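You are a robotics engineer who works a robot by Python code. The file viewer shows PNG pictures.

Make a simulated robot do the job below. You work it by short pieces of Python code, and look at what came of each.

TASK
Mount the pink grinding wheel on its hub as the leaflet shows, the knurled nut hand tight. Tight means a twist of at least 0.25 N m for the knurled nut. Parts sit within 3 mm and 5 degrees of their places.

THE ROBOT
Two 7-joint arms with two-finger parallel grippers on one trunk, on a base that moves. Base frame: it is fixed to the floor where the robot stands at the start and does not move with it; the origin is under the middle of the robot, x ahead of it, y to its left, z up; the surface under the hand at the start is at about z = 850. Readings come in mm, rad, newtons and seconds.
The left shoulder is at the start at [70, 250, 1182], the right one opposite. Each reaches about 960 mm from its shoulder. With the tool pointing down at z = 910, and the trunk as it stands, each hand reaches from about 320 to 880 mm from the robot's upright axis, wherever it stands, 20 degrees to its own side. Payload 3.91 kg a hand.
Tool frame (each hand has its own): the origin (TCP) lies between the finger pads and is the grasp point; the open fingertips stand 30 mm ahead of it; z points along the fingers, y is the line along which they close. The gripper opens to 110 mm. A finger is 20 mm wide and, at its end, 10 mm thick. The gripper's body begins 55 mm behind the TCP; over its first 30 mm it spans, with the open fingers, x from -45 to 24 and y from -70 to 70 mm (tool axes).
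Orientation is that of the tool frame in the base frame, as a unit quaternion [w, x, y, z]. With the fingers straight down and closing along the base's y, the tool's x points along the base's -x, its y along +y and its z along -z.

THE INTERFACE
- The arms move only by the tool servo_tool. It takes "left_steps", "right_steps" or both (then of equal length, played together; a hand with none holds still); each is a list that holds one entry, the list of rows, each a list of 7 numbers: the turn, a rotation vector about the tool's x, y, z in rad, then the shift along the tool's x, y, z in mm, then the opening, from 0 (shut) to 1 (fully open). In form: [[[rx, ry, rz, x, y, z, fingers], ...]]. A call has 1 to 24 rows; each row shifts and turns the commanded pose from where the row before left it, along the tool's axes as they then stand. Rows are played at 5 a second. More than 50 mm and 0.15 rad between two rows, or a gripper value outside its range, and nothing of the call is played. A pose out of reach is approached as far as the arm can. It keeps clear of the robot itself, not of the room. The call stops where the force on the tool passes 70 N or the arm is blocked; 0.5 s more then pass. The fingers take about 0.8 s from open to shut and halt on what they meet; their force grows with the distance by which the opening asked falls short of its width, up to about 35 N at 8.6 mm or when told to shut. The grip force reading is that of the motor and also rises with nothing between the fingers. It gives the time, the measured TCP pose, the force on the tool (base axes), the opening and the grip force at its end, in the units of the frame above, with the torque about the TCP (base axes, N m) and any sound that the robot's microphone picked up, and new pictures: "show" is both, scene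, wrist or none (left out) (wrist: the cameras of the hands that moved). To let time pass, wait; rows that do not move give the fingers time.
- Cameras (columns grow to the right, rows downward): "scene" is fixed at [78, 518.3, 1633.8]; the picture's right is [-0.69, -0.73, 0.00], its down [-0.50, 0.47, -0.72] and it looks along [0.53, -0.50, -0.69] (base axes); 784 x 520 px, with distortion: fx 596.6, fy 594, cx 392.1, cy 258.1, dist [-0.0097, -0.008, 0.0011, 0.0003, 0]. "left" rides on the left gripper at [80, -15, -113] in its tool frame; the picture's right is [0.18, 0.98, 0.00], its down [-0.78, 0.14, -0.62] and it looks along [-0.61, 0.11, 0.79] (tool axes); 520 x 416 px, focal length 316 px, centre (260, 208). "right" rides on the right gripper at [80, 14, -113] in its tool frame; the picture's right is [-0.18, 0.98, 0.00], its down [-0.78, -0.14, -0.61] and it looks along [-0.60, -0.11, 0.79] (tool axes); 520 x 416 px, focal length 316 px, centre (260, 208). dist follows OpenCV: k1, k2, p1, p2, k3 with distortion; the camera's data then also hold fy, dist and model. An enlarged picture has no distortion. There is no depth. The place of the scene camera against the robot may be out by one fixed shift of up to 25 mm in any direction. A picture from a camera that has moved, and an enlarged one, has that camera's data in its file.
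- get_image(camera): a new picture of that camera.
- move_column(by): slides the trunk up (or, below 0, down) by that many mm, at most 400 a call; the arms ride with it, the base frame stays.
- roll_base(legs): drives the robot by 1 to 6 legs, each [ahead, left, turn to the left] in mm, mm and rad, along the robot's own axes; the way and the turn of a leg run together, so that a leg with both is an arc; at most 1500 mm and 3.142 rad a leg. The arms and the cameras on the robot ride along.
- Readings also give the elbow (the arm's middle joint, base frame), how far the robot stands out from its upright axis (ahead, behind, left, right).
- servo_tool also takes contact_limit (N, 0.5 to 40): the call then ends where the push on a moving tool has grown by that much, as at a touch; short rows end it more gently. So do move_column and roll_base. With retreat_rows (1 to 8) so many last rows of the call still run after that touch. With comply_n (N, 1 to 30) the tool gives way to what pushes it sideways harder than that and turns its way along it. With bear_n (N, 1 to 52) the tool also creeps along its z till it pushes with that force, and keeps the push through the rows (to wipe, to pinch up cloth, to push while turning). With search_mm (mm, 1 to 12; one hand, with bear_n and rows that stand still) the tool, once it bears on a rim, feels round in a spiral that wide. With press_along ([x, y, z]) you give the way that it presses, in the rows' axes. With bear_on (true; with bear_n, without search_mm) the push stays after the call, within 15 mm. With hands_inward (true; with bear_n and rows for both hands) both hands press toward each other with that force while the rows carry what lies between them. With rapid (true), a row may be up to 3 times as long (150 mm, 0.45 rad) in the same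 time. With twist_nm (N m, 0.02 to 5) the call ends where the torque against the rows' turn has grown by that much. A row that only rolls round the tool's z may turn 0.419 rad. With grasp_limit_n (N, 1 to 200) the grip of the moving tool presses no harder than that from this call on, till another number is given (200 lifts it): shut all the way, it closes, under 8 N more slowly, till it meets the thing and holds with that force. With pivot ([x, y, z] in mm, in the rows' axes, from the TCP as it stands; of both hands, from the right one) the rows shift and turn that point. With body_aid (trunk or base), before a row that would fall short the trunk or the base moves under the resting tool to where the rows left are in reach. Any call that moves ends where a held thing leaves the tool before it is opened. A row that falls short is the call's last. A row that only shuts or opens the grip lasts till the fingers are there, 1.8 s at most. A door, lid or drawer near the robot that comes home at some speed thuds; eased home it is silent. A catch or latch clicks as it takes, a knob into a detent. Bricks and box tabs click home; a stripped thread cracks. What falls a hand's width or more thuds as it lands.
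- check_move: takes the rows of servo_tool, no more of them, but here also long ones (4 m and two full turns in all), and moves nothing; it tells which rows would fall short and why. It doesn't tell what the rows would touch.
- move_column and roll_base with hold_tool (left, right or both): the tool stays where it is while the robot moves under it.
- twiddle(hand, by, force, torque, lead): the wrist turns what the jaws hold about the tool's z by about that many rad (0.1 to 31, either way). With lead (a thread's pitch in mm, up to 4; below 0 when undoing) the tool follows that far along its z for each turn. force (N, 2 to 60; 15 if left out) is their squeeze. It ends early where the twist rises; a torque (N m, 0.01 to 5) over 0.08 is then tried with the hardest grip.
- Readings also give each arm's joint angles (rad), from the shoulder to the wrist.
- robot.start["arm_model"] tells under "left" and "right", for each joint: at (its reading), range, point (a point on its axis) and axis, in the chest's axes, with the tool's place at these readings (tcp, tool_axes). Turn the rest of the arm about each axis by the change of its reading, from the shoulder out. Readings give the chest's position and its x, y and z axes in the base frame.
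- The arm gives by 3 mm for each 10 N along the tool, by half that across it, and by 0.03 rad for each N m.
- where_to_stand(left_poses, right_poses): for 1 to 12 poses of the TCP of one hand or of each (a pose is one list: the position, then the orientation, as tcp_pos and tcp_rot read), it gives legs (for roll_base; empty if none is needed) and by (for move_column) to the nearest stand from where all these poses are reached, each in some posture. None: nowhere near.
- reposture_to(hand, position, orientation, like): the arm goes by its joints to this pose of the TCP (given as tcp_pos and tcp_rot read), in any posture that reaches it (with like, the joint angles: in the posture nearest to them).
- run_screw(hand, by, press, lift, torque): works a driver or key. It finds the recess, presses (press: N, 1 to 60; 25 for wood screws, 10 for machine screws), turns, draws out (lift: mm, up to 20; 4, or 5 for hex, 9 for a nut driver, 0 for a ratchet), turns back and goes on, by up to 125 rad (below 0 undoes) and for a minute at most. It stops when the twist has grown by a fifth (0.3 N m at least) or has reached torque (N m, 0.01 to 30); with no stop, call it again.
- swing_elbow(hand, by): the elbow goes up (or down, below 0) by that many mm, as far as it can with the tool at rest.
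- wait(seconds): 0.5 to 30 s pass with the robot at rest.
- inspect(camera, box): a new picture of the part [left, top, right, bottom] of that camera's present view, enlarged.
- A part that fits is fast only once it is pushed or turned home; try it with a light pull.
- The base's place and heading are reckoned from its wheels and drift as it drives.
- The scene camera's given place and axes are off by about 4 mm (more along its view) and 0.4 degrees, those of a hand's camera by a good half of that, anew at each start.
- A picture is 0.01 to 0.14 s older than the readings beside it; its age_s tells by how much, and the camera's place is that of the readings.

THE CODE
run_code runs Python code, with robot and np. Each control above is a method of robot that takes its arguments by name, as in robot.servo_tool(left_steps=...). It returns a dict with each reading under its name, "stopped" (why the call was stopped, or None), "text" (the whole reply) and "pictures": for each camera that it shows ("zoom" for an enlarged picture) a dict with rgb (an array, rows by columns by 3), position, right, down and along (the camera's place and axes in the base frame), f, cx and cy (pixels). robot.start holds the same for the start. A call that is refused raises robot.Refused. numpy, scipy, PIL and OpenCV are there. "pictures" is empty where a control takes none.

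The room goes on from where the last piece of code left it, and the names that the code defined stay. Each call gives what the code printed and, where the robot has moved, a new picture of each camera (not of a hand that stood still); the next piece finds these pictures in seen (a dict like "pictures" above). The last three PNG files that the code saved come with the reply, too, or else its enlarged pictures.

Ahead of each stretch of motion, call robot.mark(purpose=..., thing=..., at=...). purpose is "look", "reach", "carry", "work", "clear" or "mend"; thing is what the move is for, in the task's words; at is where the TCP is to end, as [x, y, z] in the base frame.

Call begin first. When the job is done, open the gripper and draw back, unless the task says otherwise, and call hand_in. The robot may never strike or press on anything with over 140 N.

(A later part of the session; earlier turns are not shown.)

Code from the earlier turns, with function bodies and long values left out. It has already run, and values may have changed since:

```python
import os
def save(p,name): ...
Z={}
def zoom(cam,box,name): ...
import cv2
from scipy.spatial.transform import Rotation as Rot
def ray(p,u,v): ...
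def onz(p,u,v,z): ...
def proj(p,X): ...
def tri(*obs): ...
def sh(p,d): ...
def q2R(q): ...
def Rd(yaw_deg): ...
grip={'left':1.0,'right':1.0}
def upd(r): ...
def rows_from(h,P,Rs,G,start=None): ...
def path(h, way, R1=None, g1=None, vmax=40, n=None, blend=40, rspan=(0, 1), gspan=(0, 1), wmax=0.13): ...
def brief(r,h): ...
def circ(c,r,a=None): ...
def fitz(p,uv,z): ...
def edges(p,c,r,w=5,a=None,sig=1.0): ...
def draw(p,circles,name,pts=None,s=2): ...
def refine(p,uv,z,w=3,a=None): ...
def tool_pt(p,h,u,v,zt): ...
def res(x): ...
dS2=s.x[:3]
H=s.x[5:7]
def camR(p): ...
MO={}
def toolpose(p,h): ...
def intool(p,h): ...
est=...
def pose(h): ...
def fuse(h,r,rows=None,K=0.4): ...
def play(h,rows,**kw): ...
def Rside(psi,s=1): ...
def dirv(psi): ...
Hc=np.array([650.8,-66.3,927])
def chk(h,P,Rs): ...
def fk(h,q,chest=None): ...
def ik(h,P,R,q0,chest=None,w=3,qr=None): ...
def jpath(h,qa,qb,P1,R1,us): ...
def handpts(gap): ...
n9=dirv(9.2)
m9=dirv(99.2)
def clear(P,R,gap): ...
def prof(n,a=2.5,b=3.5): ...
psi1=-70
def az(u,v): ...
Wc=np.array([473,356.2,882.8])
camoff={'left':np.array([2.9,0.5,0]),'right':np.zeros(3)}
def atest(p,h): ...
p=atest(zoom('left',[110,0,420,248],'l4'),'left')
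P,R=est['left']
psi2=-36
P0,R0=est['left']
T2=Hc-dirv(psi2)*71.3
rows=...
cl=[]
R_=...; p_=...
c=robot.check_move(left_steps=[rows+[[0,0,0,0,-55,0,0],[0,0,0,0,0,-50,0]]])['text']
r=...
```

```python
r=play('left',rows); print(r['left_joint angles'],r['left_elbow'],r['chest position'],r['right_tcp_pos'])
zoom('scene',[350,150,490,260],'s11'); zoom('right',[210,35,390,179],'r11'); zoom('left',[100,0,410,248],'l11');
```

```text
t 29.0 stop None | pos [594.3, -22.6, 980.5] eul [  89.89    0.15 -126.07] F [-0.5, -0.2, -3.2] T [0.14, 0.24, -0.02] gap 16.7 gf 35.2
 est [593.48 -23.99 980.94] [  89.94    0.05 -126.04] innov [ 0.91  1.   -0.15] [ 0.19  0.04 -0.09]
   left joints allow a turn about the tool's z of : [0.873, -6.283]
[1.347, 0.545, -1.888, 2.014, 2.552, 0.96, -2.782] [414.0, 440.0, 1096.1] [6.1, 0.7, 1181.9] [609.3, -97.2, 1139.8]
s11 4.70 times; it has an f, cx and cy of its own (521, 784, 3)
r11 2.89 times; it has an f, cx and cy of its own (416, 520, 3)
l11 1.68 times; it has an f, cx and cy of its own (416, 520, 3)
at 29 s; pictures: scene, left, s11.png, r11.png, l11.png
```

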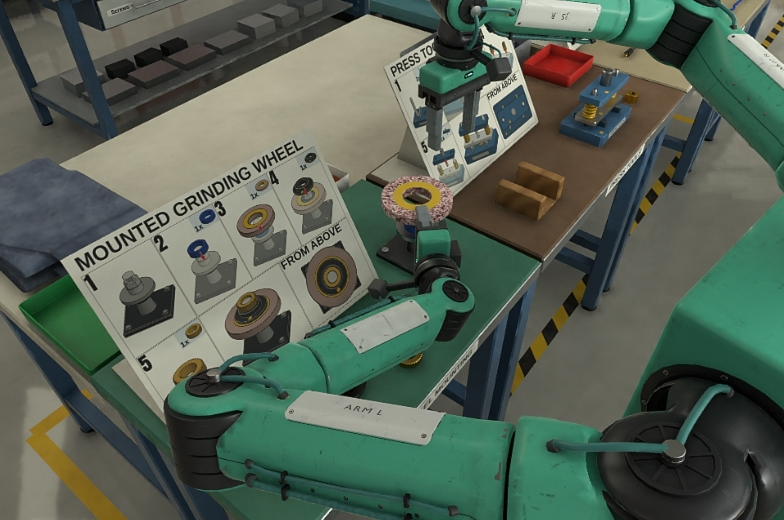

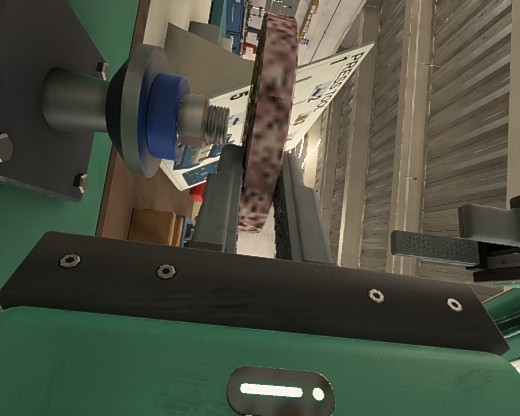

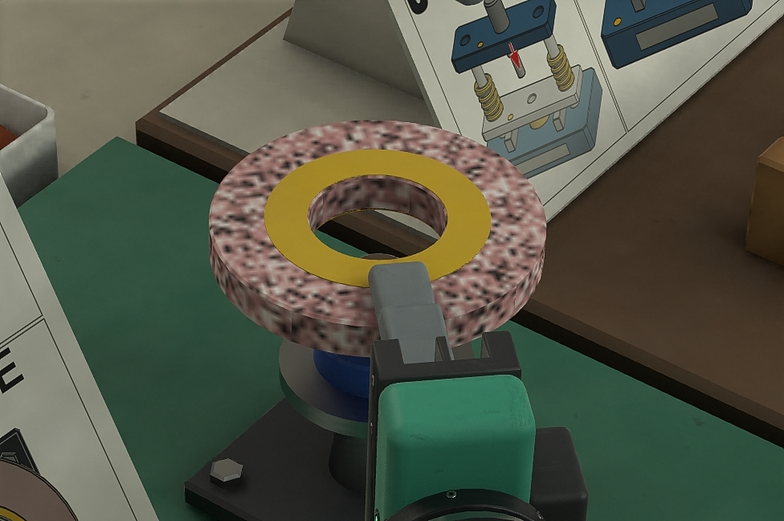

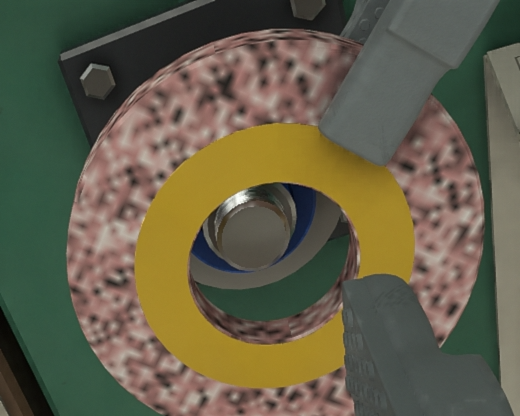

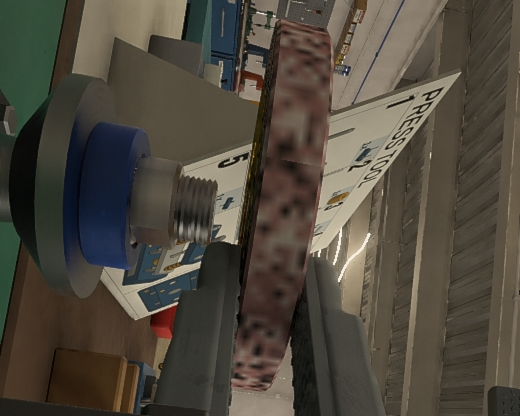

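```python
p=atest(Z['r11'],'right'); q=sh(Z['s11'],dS2)
ey=refine(p,[(135,260),(280,123),(414,240),(270,388)],989,3)
es=refine(q,[(264,218),(378,150),(492,218),(340,284)],989,3)
pz=atest(zoom('right',[255,75,345,147],'r11b'),'right')
et=edges(pz,[*H,962],10.5,6); x=fitz(pz,et,962); et=edges(pz,[*x[:2],962],x[2],2)
eb=edges(pz,[*H,933.8],25,7,a=np.arange(-50,80,3))
ef=edges(pz,[*H,919],38,7,a=np.arange(-25,55,3))
print('top',fitz(pz,et,962),'bush',fitz(pz,eb,933.8),'fl',fitz(pz,ef,919))
for z in (988,989,990,991): print(z,fitz(p,ey,z),fitz(q,es,z))
draw(pz,[],'o1',np.r_[et,eb,ef])
pl=atest(Z['l11'],'left'); P,R=est['left']; c=P+R.apply([0,0,71.3]); print(c)
draw(pl,[(c+[0,0,8],62.5),(c-[0,0,8],62.5),([*c[:2],935],25),([*c[:2],919],38),([*c[:2],962],10.5)],'o2')
pt=atest(zoom('left',[185,95,255,151],'l11b'),'left'); os.remove('r11b.png'); os.remove('l11b.png'); draw(pt,[],'o3')
```

```text
r11b 5.78 times; it has an f, cx and cy of its own (416, 520, 3)
top [650.84 -66.33  11.05   0.11] bush [650.56 -65.61  25.06   0.02] fl [650.87 -65.31  38.15   0.04]
988 [650.67 -61.66  42.51   0.07] [651.1  -64.55  42.03   0.1 ]
989 [650.22 -61.73  42.35   0.07] [650.2  -63.61  41.96   0.1 ]
990 [649.76 -61.8   42.19   0.07] [649.31 -62.67  41.9    0.1 ]
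991 [649.3  -61.87  42.03   0.07] [648.41 -61.73  41.83   0.1 ]
[651.14 -65.94 980.87]
l11b 7.43 times; it has an f, cx and cy of its own (416, 520, 3)
at 29 s; pictures: o1.png, o2.png, o3.png
```

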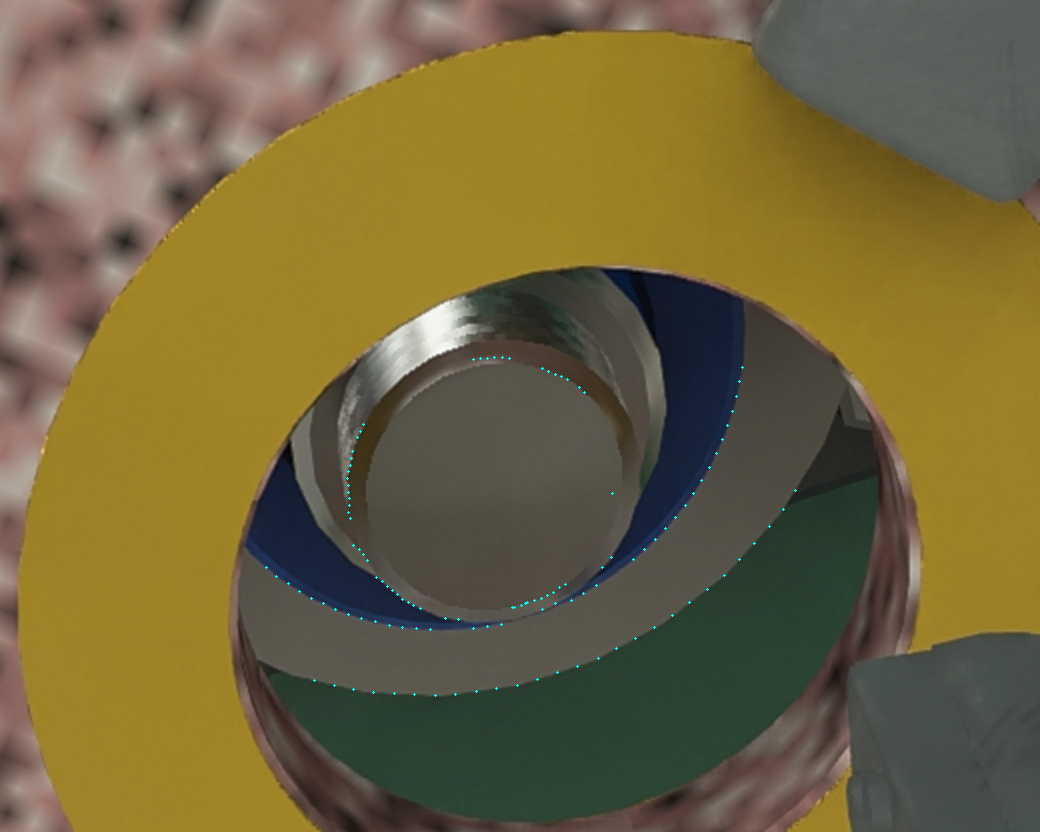

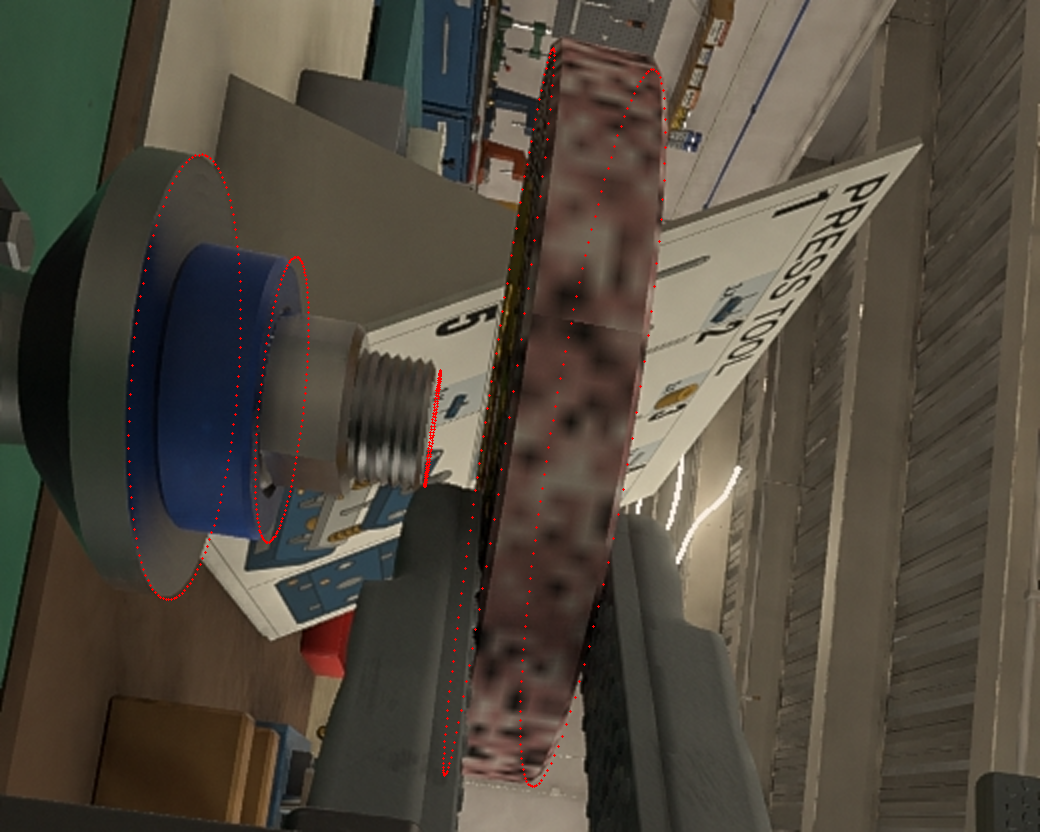

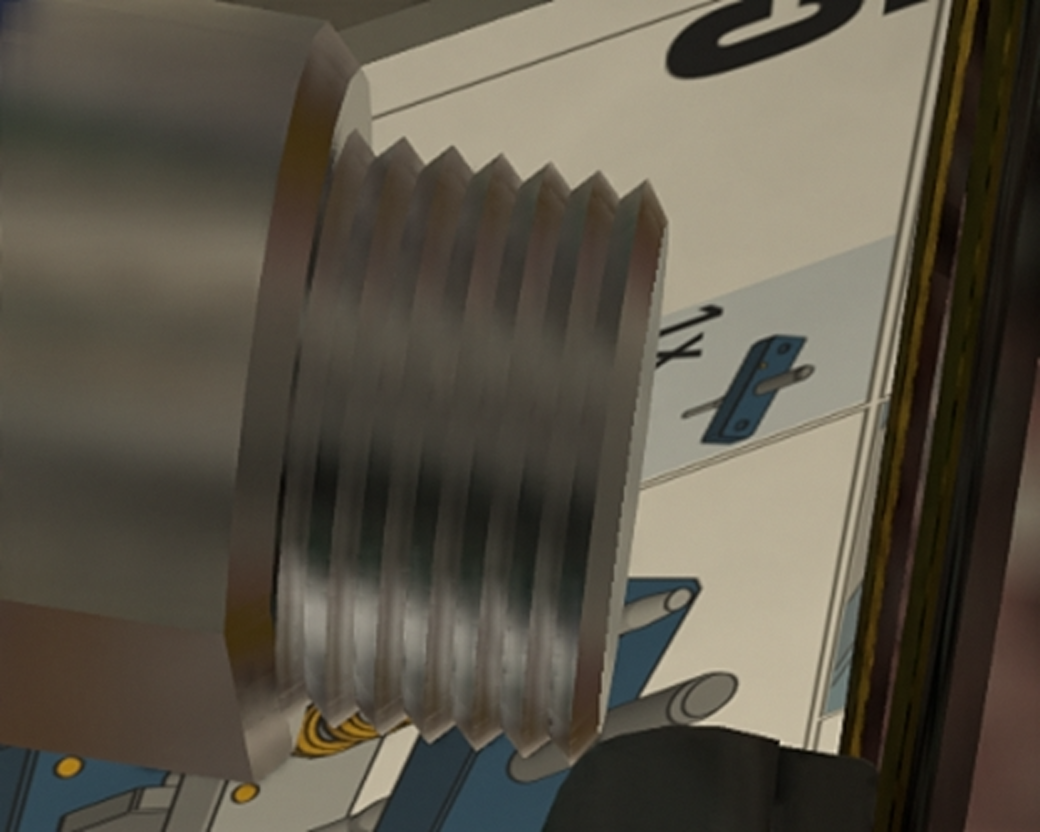

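```python
ei=refine(pz,np.array([(231,620),(610,266),(921,570),(520,821),(400,335)])/2,990,3)
ey2=refine(pz,np.array([(18,590),(610,31),(200,205),(60,410),(400,75)])/2,990,3)
for z in (989,990,991): print(z,'hole',fitz(pz,ei,z),'yellow',fitz(pz,ey2,z))
c2=fitz(pz,ei,990)[:2]
for z in (994,997,1000):
    a,b=onz(pz,775/2,88/2,z),onz(pz,990/2,198/2,z); print(z,a,b,'r',-((a+b)[:2]/2-c2)@dirv(psi2)[:2],'lat',((a+b)[:2]/2-c2)@dirv(psi2+90)[:2])
print('tip est',P+R.apply([0,0,30]))
A_=atest(zoom('left',[110,0,310,100],'la'),'left');B_=atest(zoom('left',[100,140,300,250],'lb'),'left')
for n_,p_ in (('o1',A_),('o2',B_)): draw(p_,[(c+[0,0,0],62.5),([*c[:2],927],25),([*c[:2],917],38)],n_)
os.remove('la.png');os.remove('lb.png'); draw(p,[],'o3',ey)
```

```text
989 hole [650.22 -61.37  25.87   0.12] yellow [650.23 -61.7   42.34   0.04]
990 hole [649.77 -61.44  25.77   0.12] yellow [649.78 -61.77  42.18   0.04]
991 hole [649.31 -61.51  25.67   0.12] yellow [649.32 -61.84  42.02   0.04]
994 [612.78 -45.01 994.  ] [622.89 -30.68 994.  ] r 39.70575172794299 lat 0.3183579821252543
997 [611.82 -45.42 997.  ] [621.81 -31.26 997.  ] r 40.23677775143618 lat -0.6815910996385052
1000 [ 610.86  -45.84 1000.  ] [ 620.73  -31.84 1000.  ] r 40.767803774929355 lat -1.6815401814022704
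tip est [617.74 -41.64 980.91]
la 2.60 times; it has an f, cx and cy of its own (416, 520, 3)
lb 2.60 times; it has an f, cx and cy of its own (416, 520, 3)
at 29 s; pictures: o1.png, o2.png, o3.png
```

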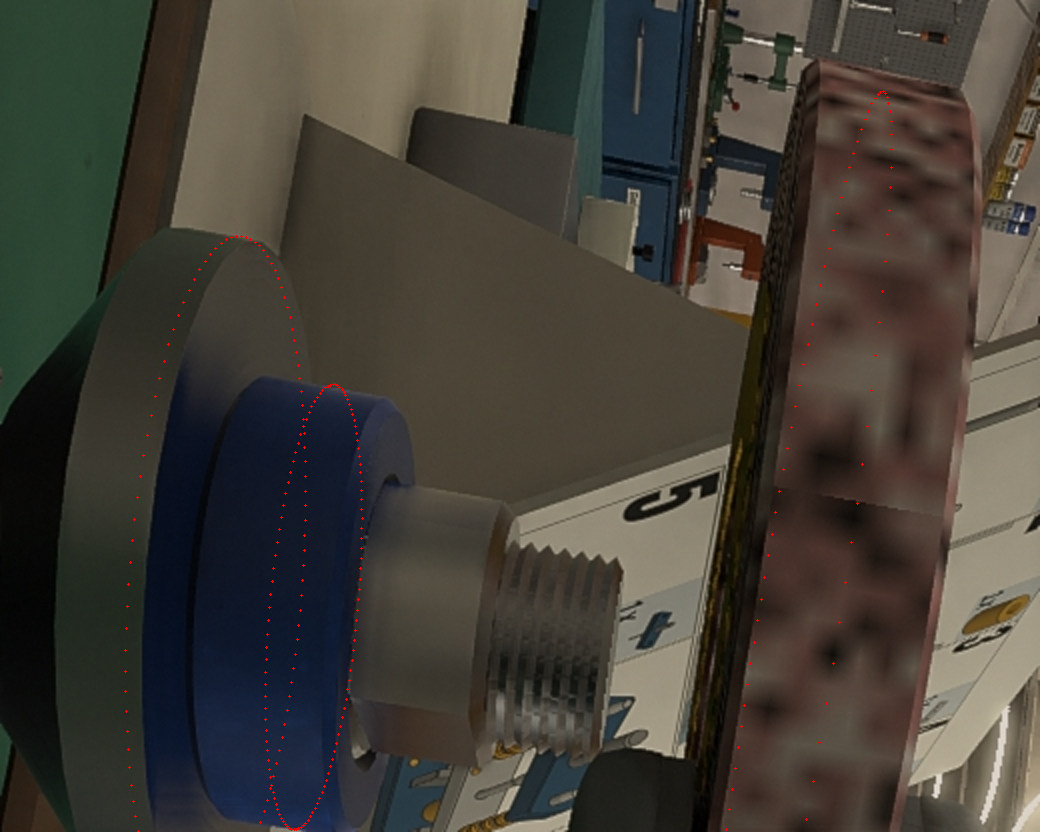

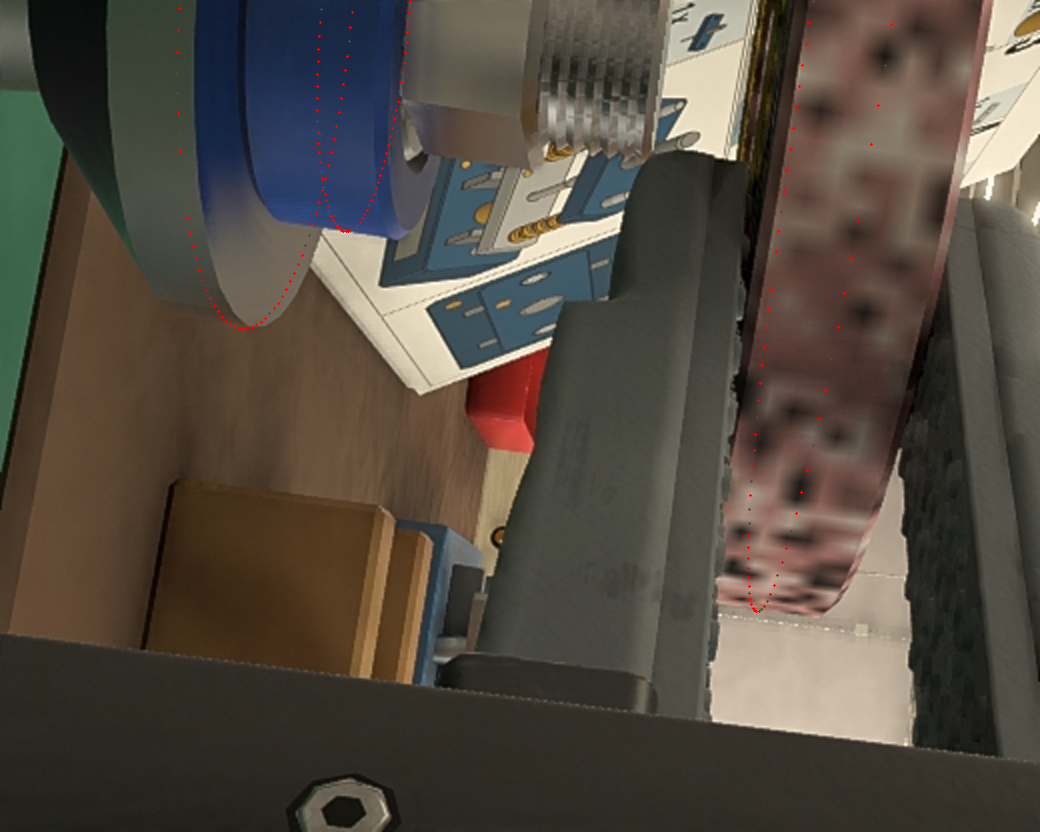

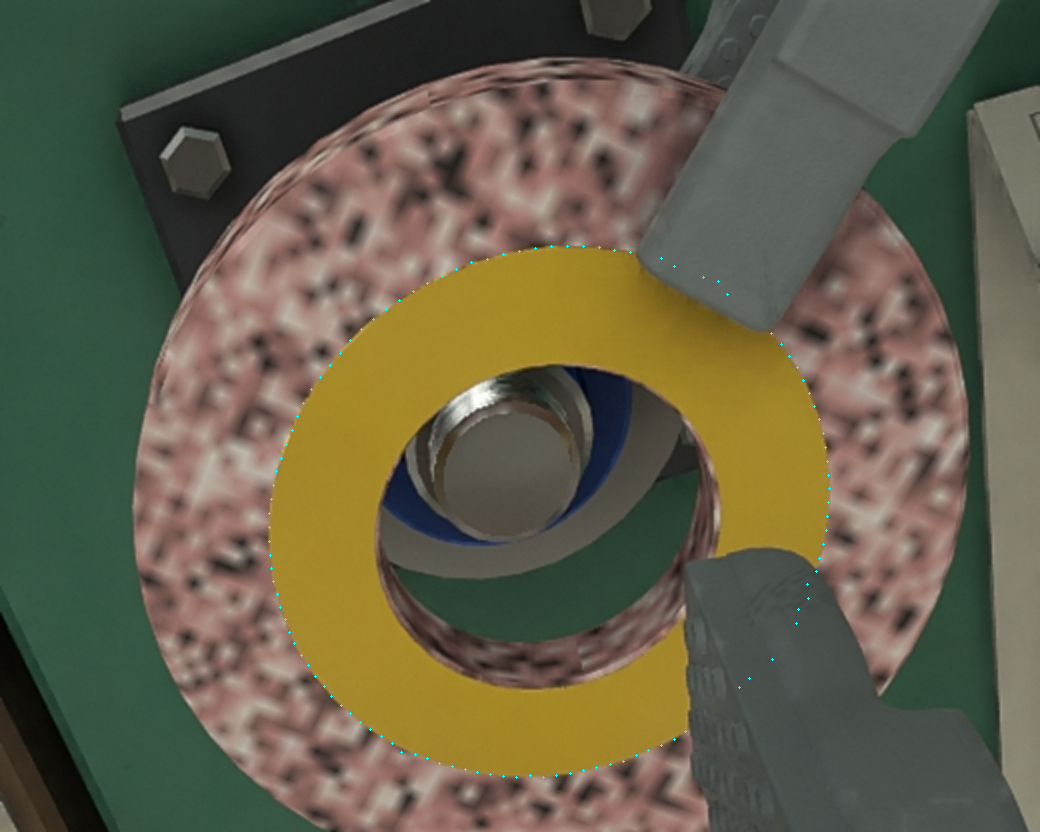

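```python
P,R=est['left']; T=P+[1.0,-3.4,0]
r=play('left',path('left',[[T[0],T[1],970],[T[0],T[1],947]],Rside(psi2,-1),vmax=9,blend=6))
pz=atest(zoom('right',[235,60,355,156],'r12'),'right'); q=sh(zoom('scene',[350,170,490,270],'s12'),dS2)
def track(p,c,r,z,w=6,a=None):
    e=edges(p,[*c[:2],z],r,w,a); x=fitz(p,e,z); return edges(p,[*x[:2],z],x[2],2.5,a)
ey=track(pz,H,42,956.5); es=track(q,H,42,956.5)
eb=edges(pz,[650.6,-65.6,933.8],25,4,a=np.arange(-50,50,3))
for z in (955,956,957,958): print(z,fitz(pz,ey,z),fitz(q,es,z))
print('bush',fitz(pz,eb,933.8))
draw(pz,[([650.6,-65.6,962],10.5),([650.6,-65.6,933.8],25)],'o1',np.r_[ey]); os.remove('r12.png')
p=atest(zoom('right',[210,35,390,179],'r12b'),'right'); os.remove('r12b.png')
a=cv2.cvtColor(Z['r11']['rgb'][40:105,50:125],cv2.COLOR_RGB2GRAY).astype(np.float32);b=cv2.cvtColor(Z['r12b']['rgb'][40:105,50:125],cv2.COLOR_RGB2GRAY).astype(np.float32)
draw(p,[],'o2')
```

```text
t 30.5 stop None | pos [594.1, -29.3, 946.8] eul [  89.82    0.36 -126.07] F [-0.2, 0.0, -3.4] T [0.13, 0.2, 0.02] gap 16.7 gf 35.2
 est [594.13 -27.91 947.08] [  89.93    0.09 -126.04] innov [-0.88 -1.3   0.2 ] [ 0.28  0.01 -0.1 ]
   left joints allow a turn about the tool's z of : [0.873, -6.283]
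r12 4.33 times; it has an f, cx and cy of its own (416, 520, 3)
s12 5.18 times; it has an f, cx and cy of its own (521, 784, 3)
955 [650.91 -66.39  42.29   0.05] [650.73 -67.49  41.96   0.09]
956 [650.5  -66.44  42.14   0.05] [649.88 -66.59  41.9    0.09]
957 [650.1  -66.49  42.     0.05] [649.02 -65.69  41.83   0.09]
958 [649.69 -66.54  41.86   0.05] [648.17 -64.79  41.77   0.09]
bush [650.09 -65.8   25.38   0.07]
r12b 2.89 times; it has an f, cx and cy of its own (416, 520, 3)
at 31 s; pictures: scene, left, s12.png, o1.png, o2.png
```

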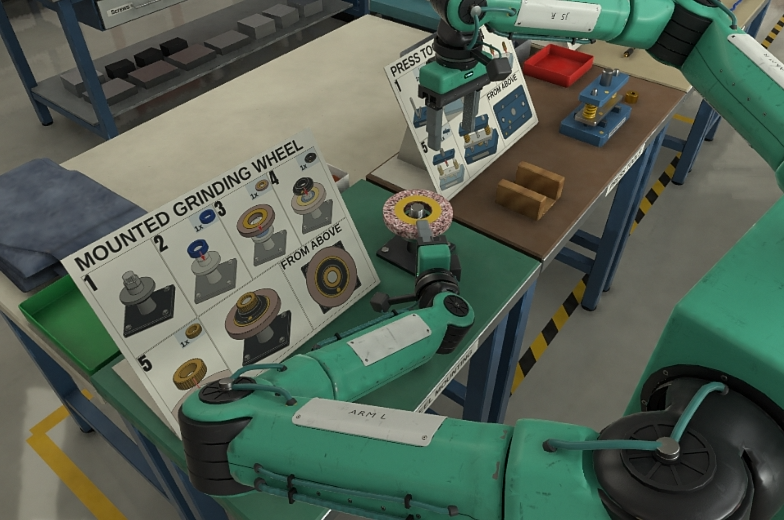

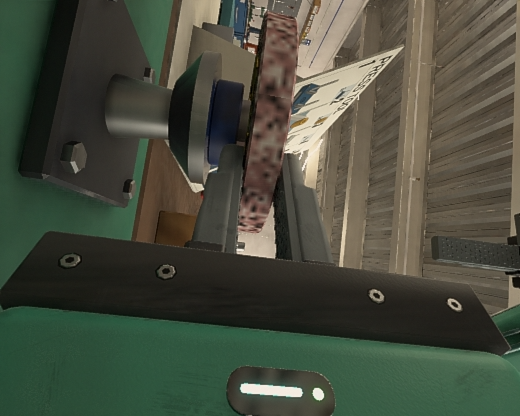

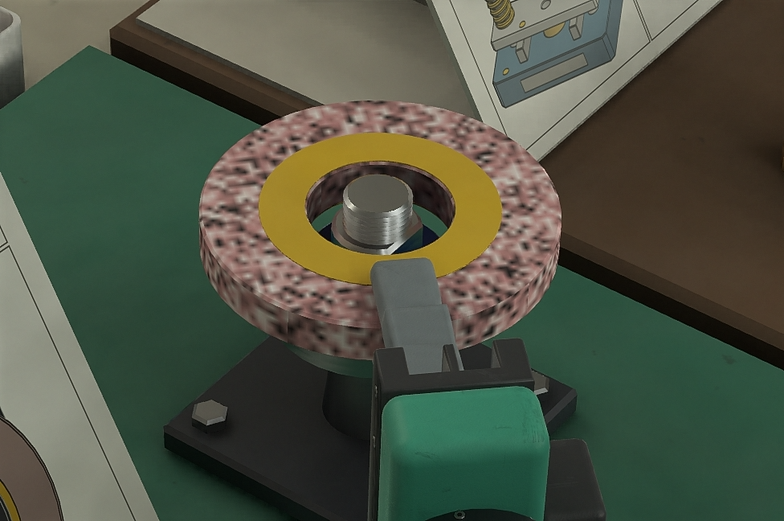

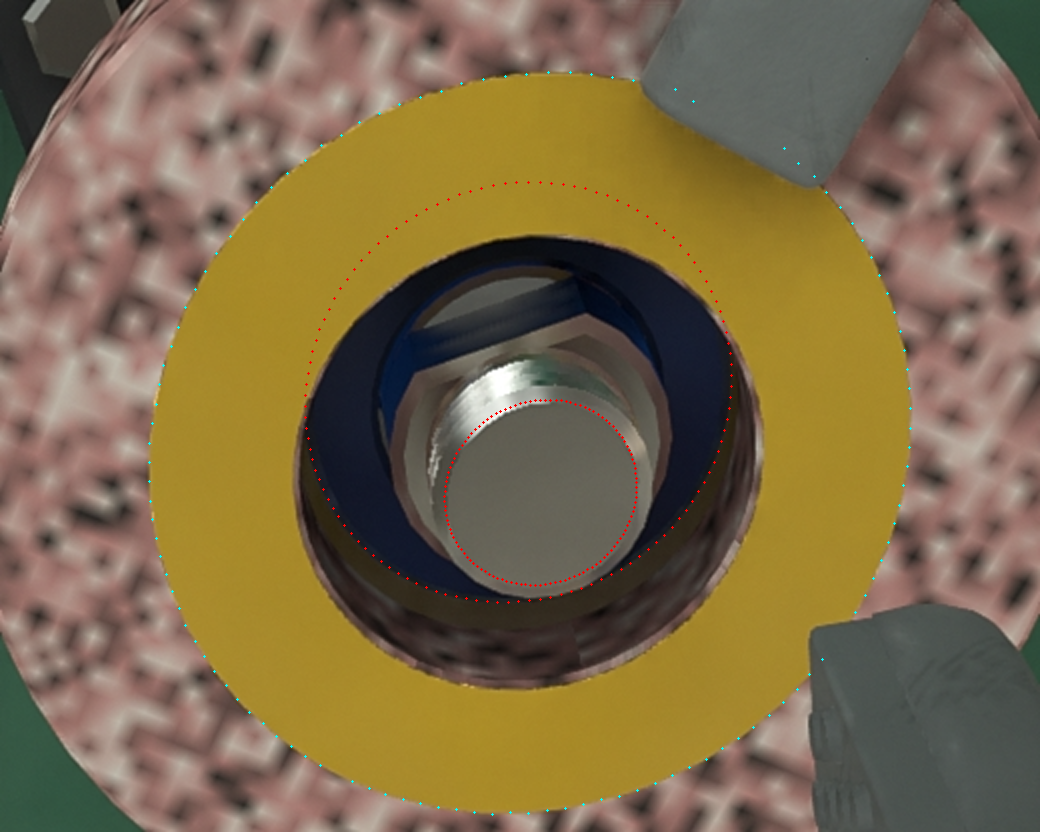

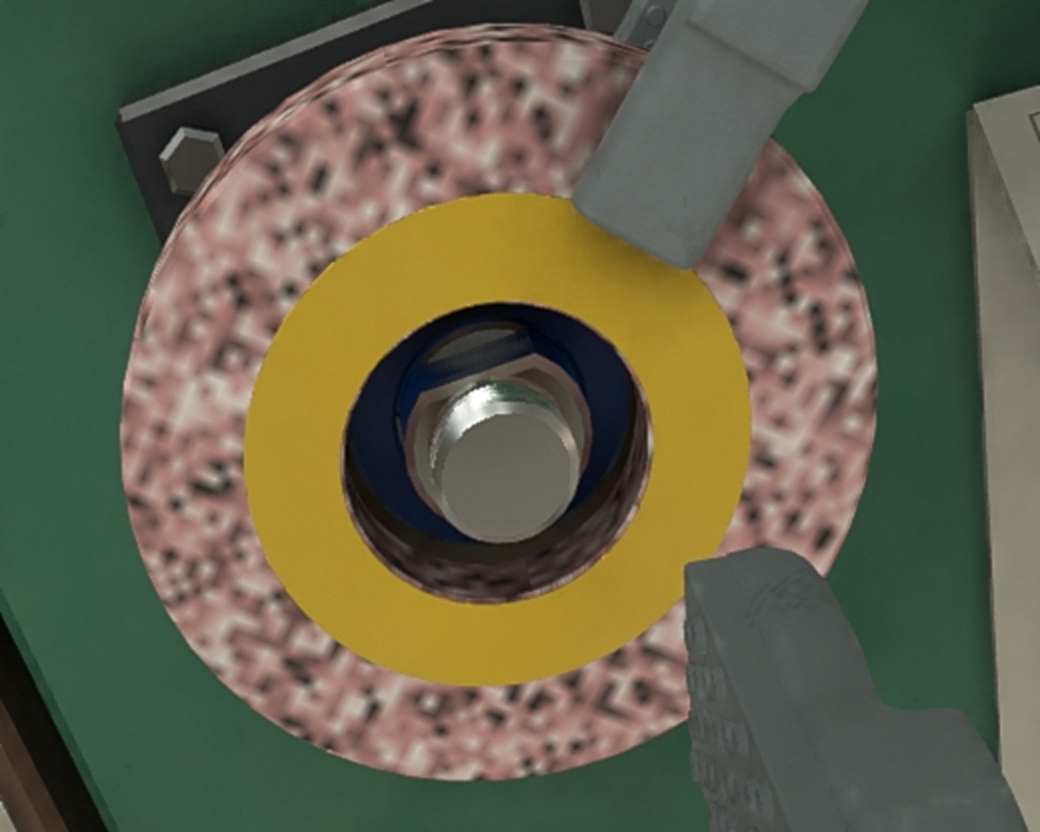

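```python
P,R=est['left']; T=P+[0.5,0.65,0]
r=play('left',path('left',[[T[0],T[1],944.5],[T[0],T[1],925.5]],Rside(psi2,-1),vmax=2.5,blend=1),contact_limit=7)
pz=atest(zoom('right',[235,50,355,146],'r13'),'right'); q=sh(zoom('scene',[350,175,490,275],'s13'),dS2)
zz=est['left'][0][2]+9
ey=track(pz,H,42,zz); es=track(q,H,42,zz)
for z in (935,936,937,938): print(z,fitz(pz,ey,z),fitz(q,es,z))
zoom('left',[150,20,350,180],'l13');
```

```text
t 33.3 stop None | pos [594.9, -25.3, 926.8] eul [  90.36   -0.   -126.  ] F [0.4, -0.1, 0.0] T [0.06, 0.13, 0.04] gap 16.7 gf 35.2
 est [594.6  -26.79 925.75] [  90.11   -0.01 -126.01] innov [-0.07  1.19  0.62] [-0.18 -0.2  -0.03]
   left joints allow a turn about the tool's z of : [0.873, -6.283]
r13 4.33 times; it has an f, cx and cy of its own (416, 520, 3)
s13 5.18 times; it has an f, cx and cy of its own (521, 784, 3)
935 [651.72 -65.57  42.3    0.05] [651.62 -67.    42.01   0.12]
936 [651.33 -65.62  42.17   0.05] [650.79 -66.13  41.95   0.12]
937 [650.95 -65.67  42.04   0.05] [649.96 -65.26  41.89   0.12]
938 [650.57 -65.71  41.9    0.05] [649.13 -64.39  41.83   0.12]
l13 2.60 times; it has an f, cx and cy of its own (416, 520, 3)
at 33 s; pictures: scene, left, r13.png, s13.png, l13.png
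```

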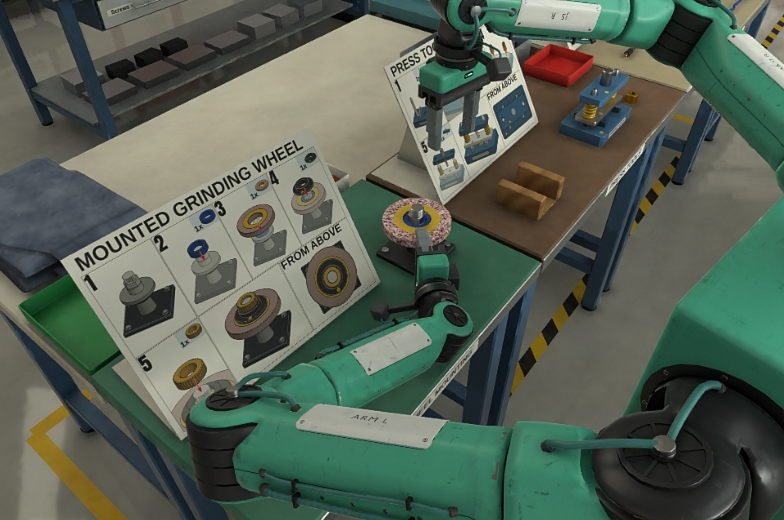

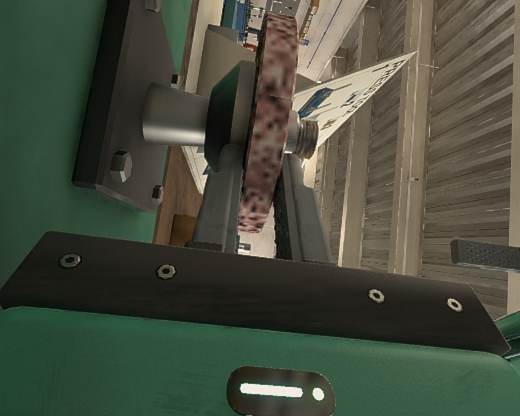

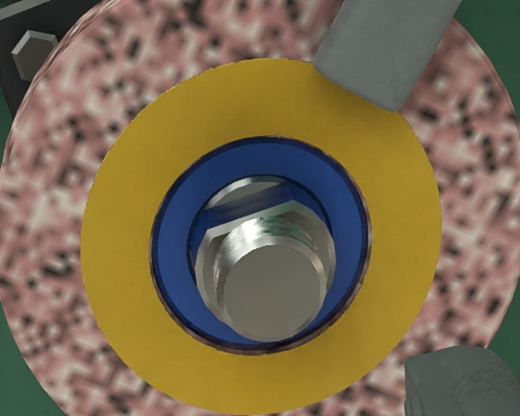

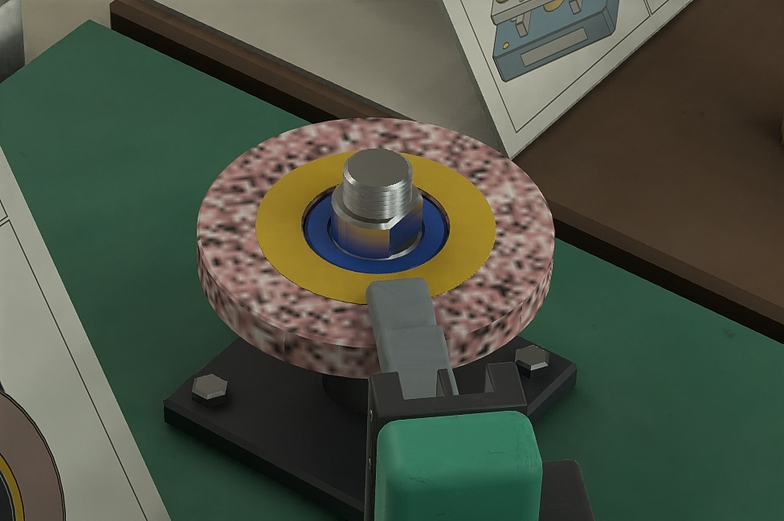

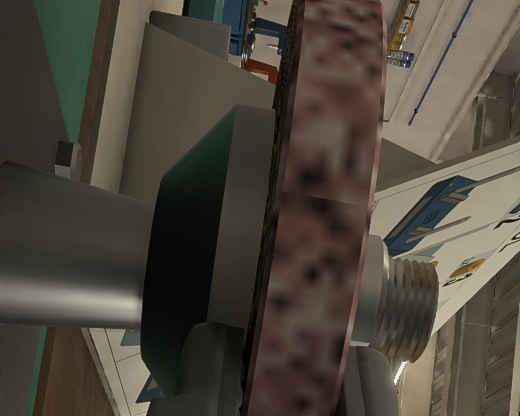

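```python
P,R=est['left']
robot.mark(purpose='clear',thing='pink grinding wheel',at=[410,470,1000])
rows=[[0,0,0,0,1.0,0,0.28]]; grip['left']=0.28
est['left']=(P+[0,0,1],R)
rows+=path('left',[P-dirv(psi2)*60+[0,0,2],[490,110,990],[410,470,1000]],Rside(-65,-1),0.28,vmax=42,blend=25,rspan=(0.15,1))
est['left']=(P,R)
c=robot.check_move(left_steps=[rows])['text']; print(c,len(rows)); print(np.array(rows)[:5])
if c.startswith('every'): r=play('left',rows)
q=sh(zoom('scene',[350,175,490,275],'s14'),dS2); es=track(q,H,42,936); print(fitz(q,es,936))
f=sh(zoom('scene',[300,335,430,415],'s_fl2'),dS2)
eb=refine(f,[(152,280),(250,193),(345,268),(250,355)],868,3); ed=refine(f,[(102,310),(255,179),(399,295),(150,218),(350,205)],855,3,a=np.arange(-130,50,3))
for z in (866,868,870): print('boss',z,fitz(f,eb,z))
for z in (854,856): print('disc',z,fitz(f,ed,z),onz(f,179,385,z))
en=refine(f,[(604,126),(654,85),(703,124),(654,165)],865,3)
for z in (863,865): print('nut',z,fitz(f,en,z),np.linalg.norm(onz(f,571,130,z)-onz(f,737,127,z)))
print('flat',onz(f,184,293,868),onz(f,242,325,868))
```

```text
every row is in reach 17
[[  0.     0.     0.     0.     1.     0.     0.28]
 [  0.     0.     0.    -0.     0.2  -10.98   0.28]
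 [  0.     0.     0.     0.11   0.69 -29.28   0.28]
 [  0.     0.     0.     8.21  10.81 -37.39   0.28]
 [  0.    -0.04  -0.    15.    19.07 -32.15   0.28]]
t 38.1 stop None | pos [408.5, 469.1, 999.9] eul [  90.04    0.16 -154.84] F [0.5, -1.0, 0.1] T [-0.02, -0.02, 0.02] gap 30.5 gf 0.0
 est [ 409.59  469.7  1000.04] [  90.05    0.02 -154.94] innov [-1.01 -0.76  0.11] [-0.1  -0.1   0.15]
   left joints allow a turn about the tool's z of : [3.316, -3.665]
s14 5.18 times; it has an f, cx and cy of its own (521, 784, 3)
[650.68 -65.97  41.95   0.12]
s_fl2 6.03 times; it has an f, cx and cy of its own (521, 784, 3)
boss 866 [519.17 226.47  24.89   0.07]
boss 868 [518.01 227.28  24.83   0.07]
boss 870 [516.85 228.09  24.76   0.07]
disc 854 [519.8  225.77  37.98   0.04] [512.35 255.16 854.  ]
disc 856 [518.65 226.57  37.88   0.04] [511.22 255.88 856.  ]
nut 863 [484.13 116.87  12.98   0.04] 43.762350280475644
nut 865 [483.07 117.96  12.95   0.04] 43.64765260165127
flat [524.64 242.3  868.  ] [507.3  237.79 868.  ]
at 38 s; pictures: scene, left, s14.png, s_fl2.png
```

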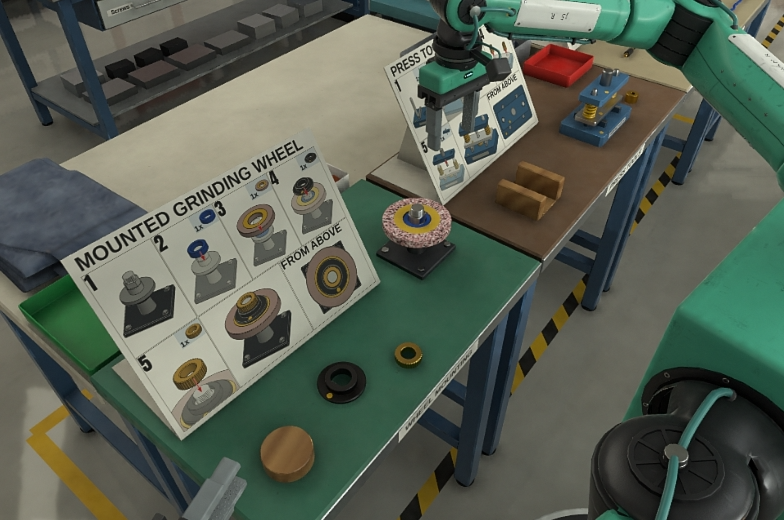

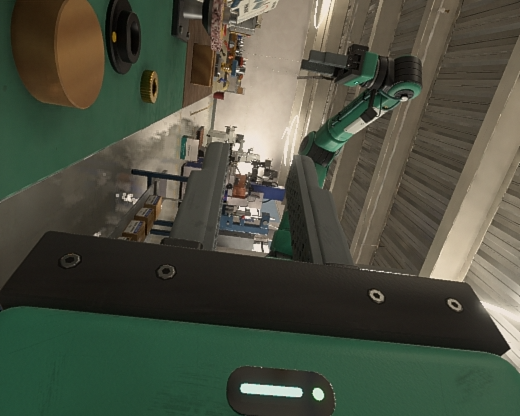

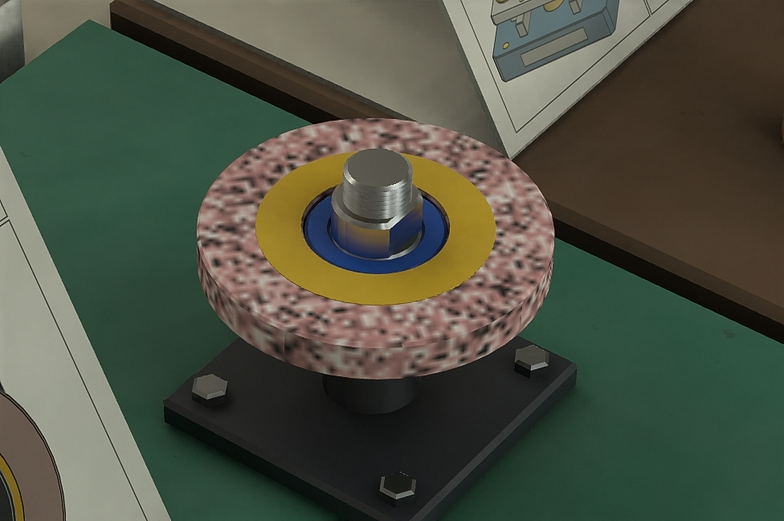

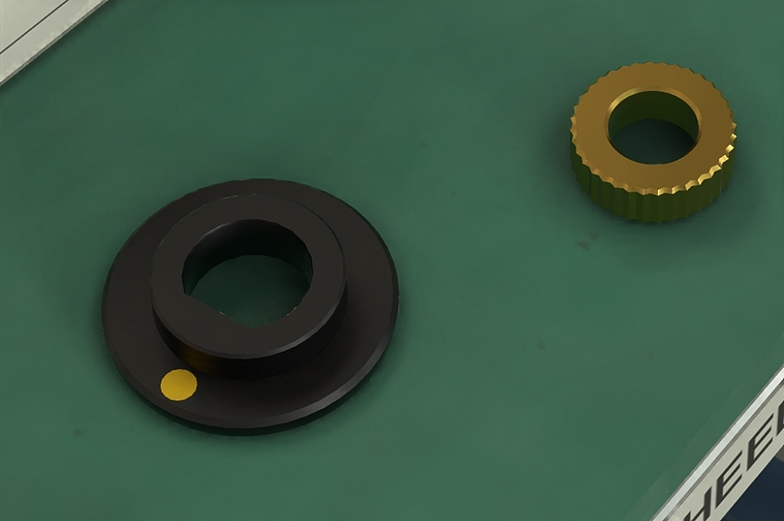

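```python
robot.mark(purpose='reach',thing='black flange',at=[517.5,224,887])
rows=path('right',[[517.5,224,985],[517.5,224,912]],Rd(-58),0.62,vmax=45,blend=55,rspan=(0,0.85))
P0,R0=est['right']
c=chk('right',[np.array([517.5,224,985]),np.array([517.5,224,886]),np.array([530,200,1010]),np.array([651,-66,1010]),np.array([651,-66,970])],[Rd(-58)]*3+[Rd(27)]*2)['text']; print(c)
if c.startswith('every'):
    r=play('right',rows); p=atest(zoom('right',[165,55,355,207],'r15'),'right'); draw(p,[],'o1'); os.remove('r15.png')
```

```text
every row is in reach
t 40.8 stop None | pos [517.5, 222.5, 911.0] eul [  0.27  -0.25 -57.9 ] F [-0.6, 0.4, -0.1] T [0.06, 0.01, -0.03] gap 68.1 gf 0.1
 est [517.55 223.6  911.53] [  0.07  -0.12 -57.95] innov [ 0.13 -1.   -1.17] [-0.16 -0.3   0.12]
   right joints allow a turn about the tool's z of : [3.665, -2.269]
r15 2.74 times; it has an f, cx and cy of its own (416, 520, 3)
at 41 s; pictures: scene, right, o1.png
```

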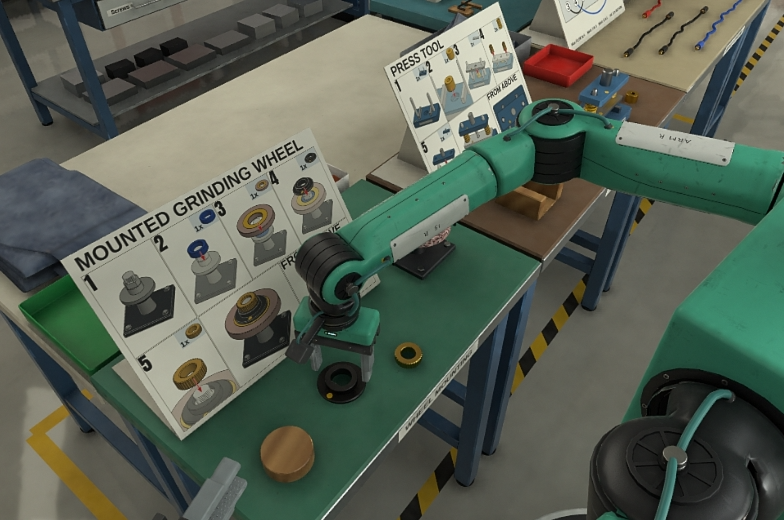

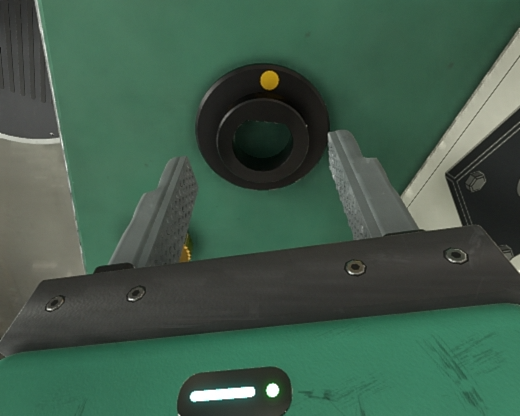

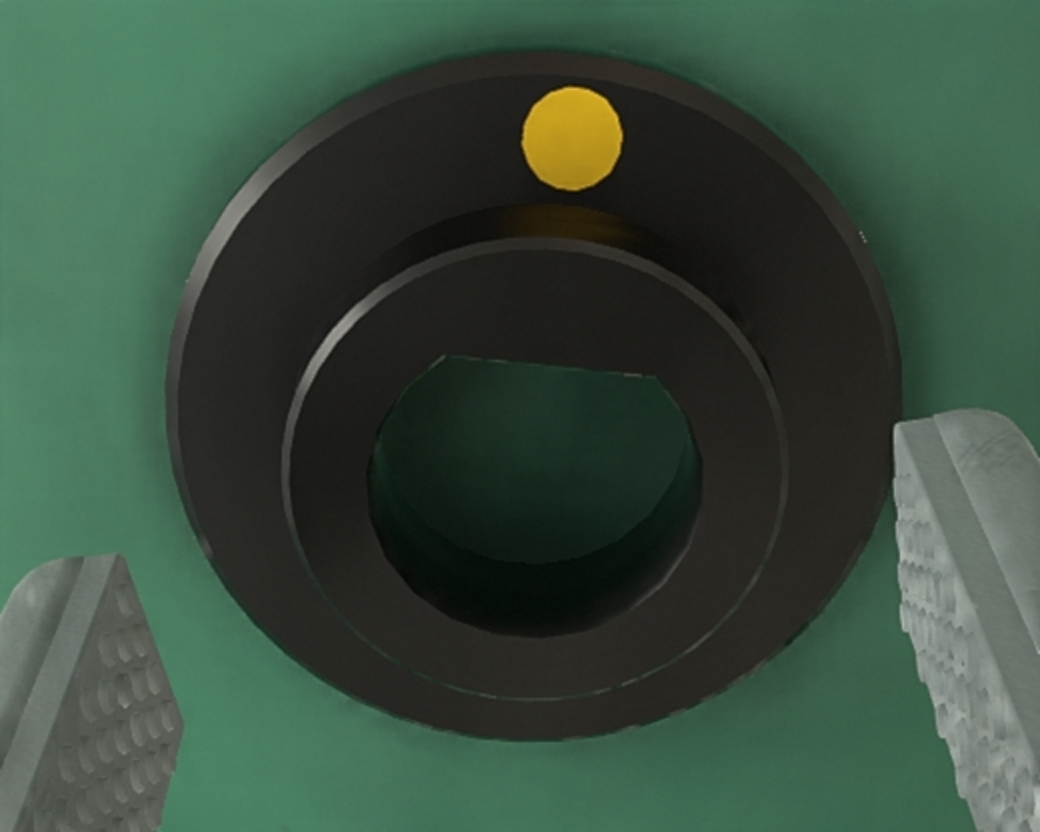

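```python
ed=refine(p,np.array([(165,400),(550,52),(902,390),(540,741),(260,170)])/2,854,3)
pb=np.array([(281,470),(540,237),(790,465),(540,701)])/2
eb=refine(p,pb,865,1.5)
for z in (852,853,854,855): print('disc',z,fitz(p,ed,z),onz(p,572/2,138/2,z+1.2))
for z in (863,864,865,866): print('boss',z,fitz(p,eb,z),fitz(p,pb,z))
a,b=onz(p,444/2,355/2,865),onz(p,657/2,377/2,865); print(a,b,np.degrees(np.arctan2(*(b-a)[1::-1]))+90)
print('hole',fitz(p,np.array([(368,480),(702,470),(540,637),(444,355),(657,377)])/2,865))
```

```text
disc 852 [518.61 224.98  39.21   0.08] [510.17 255.53 853.2 ]
disc 853 [518.42 225.41  38.98   0.08] [510.03 255.79 854.2 ]
disc 854 [518.24 225.84  38.76   0.08] [509.89 256.04 855.2 ]
disc 855 [518.05 226.26  38.53   0.07] [509.76 256.29 856.2 ]
boss 863 [518.74 224.67  25.87   0.02] [518.9  224.69  25.86   0.05]
boss 864 [518.54 225.13  25.71   0.02] [518.7  225.15  25.7    0.05]
boss 865 [518.34 225.59  25.55   0.02] [518.5  225.61  25.54   0.05]
boss 866 [518.14 226.05  25.39   0.02] [518.3  226.07  25.38   0.05]
[504.99 235.47 865.  ] [524.89 241.05 865.  ] 105.67246631641804
hole [518.6  225.3   16.94   0.04]
at 41 s; pictures: none, as the robot has not moved
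```

```python
rows=path('right',[[518.3,226.0,888.3]],Rd(-58),0.55,vmax=12)+[[0,0,0,0,0,0,0.0]]
r=play('right',rows,grasp_limit_n=32)
p=atest(zoom('right',[165,70,355,222],'r16'),'right'); draw(p,[],'o1'); os.remove('r16.png')
```

```text
t 42.8 stop None | pos [519.2, 225.3, 887.3] eul [ -0.31   0.09 -57.9 ] F [0.3, -1.7, 0.6] T [0.05, 0.03, 0.01] gap 49.3 gf 34.6
 est [518.5 226.  887.8] [ -0.11   0.03 -57.99] innov [ 0.5   0.01 -1.25] [-0.1   0.27  0.03]
   right joints allow a turn about the tool's z of : [3.665, -2.269]
r16 2.74 times; it has an f, cx and cy of its own (416, 520, 3)
at 43 s; pictures: scene, right, o1.png
```

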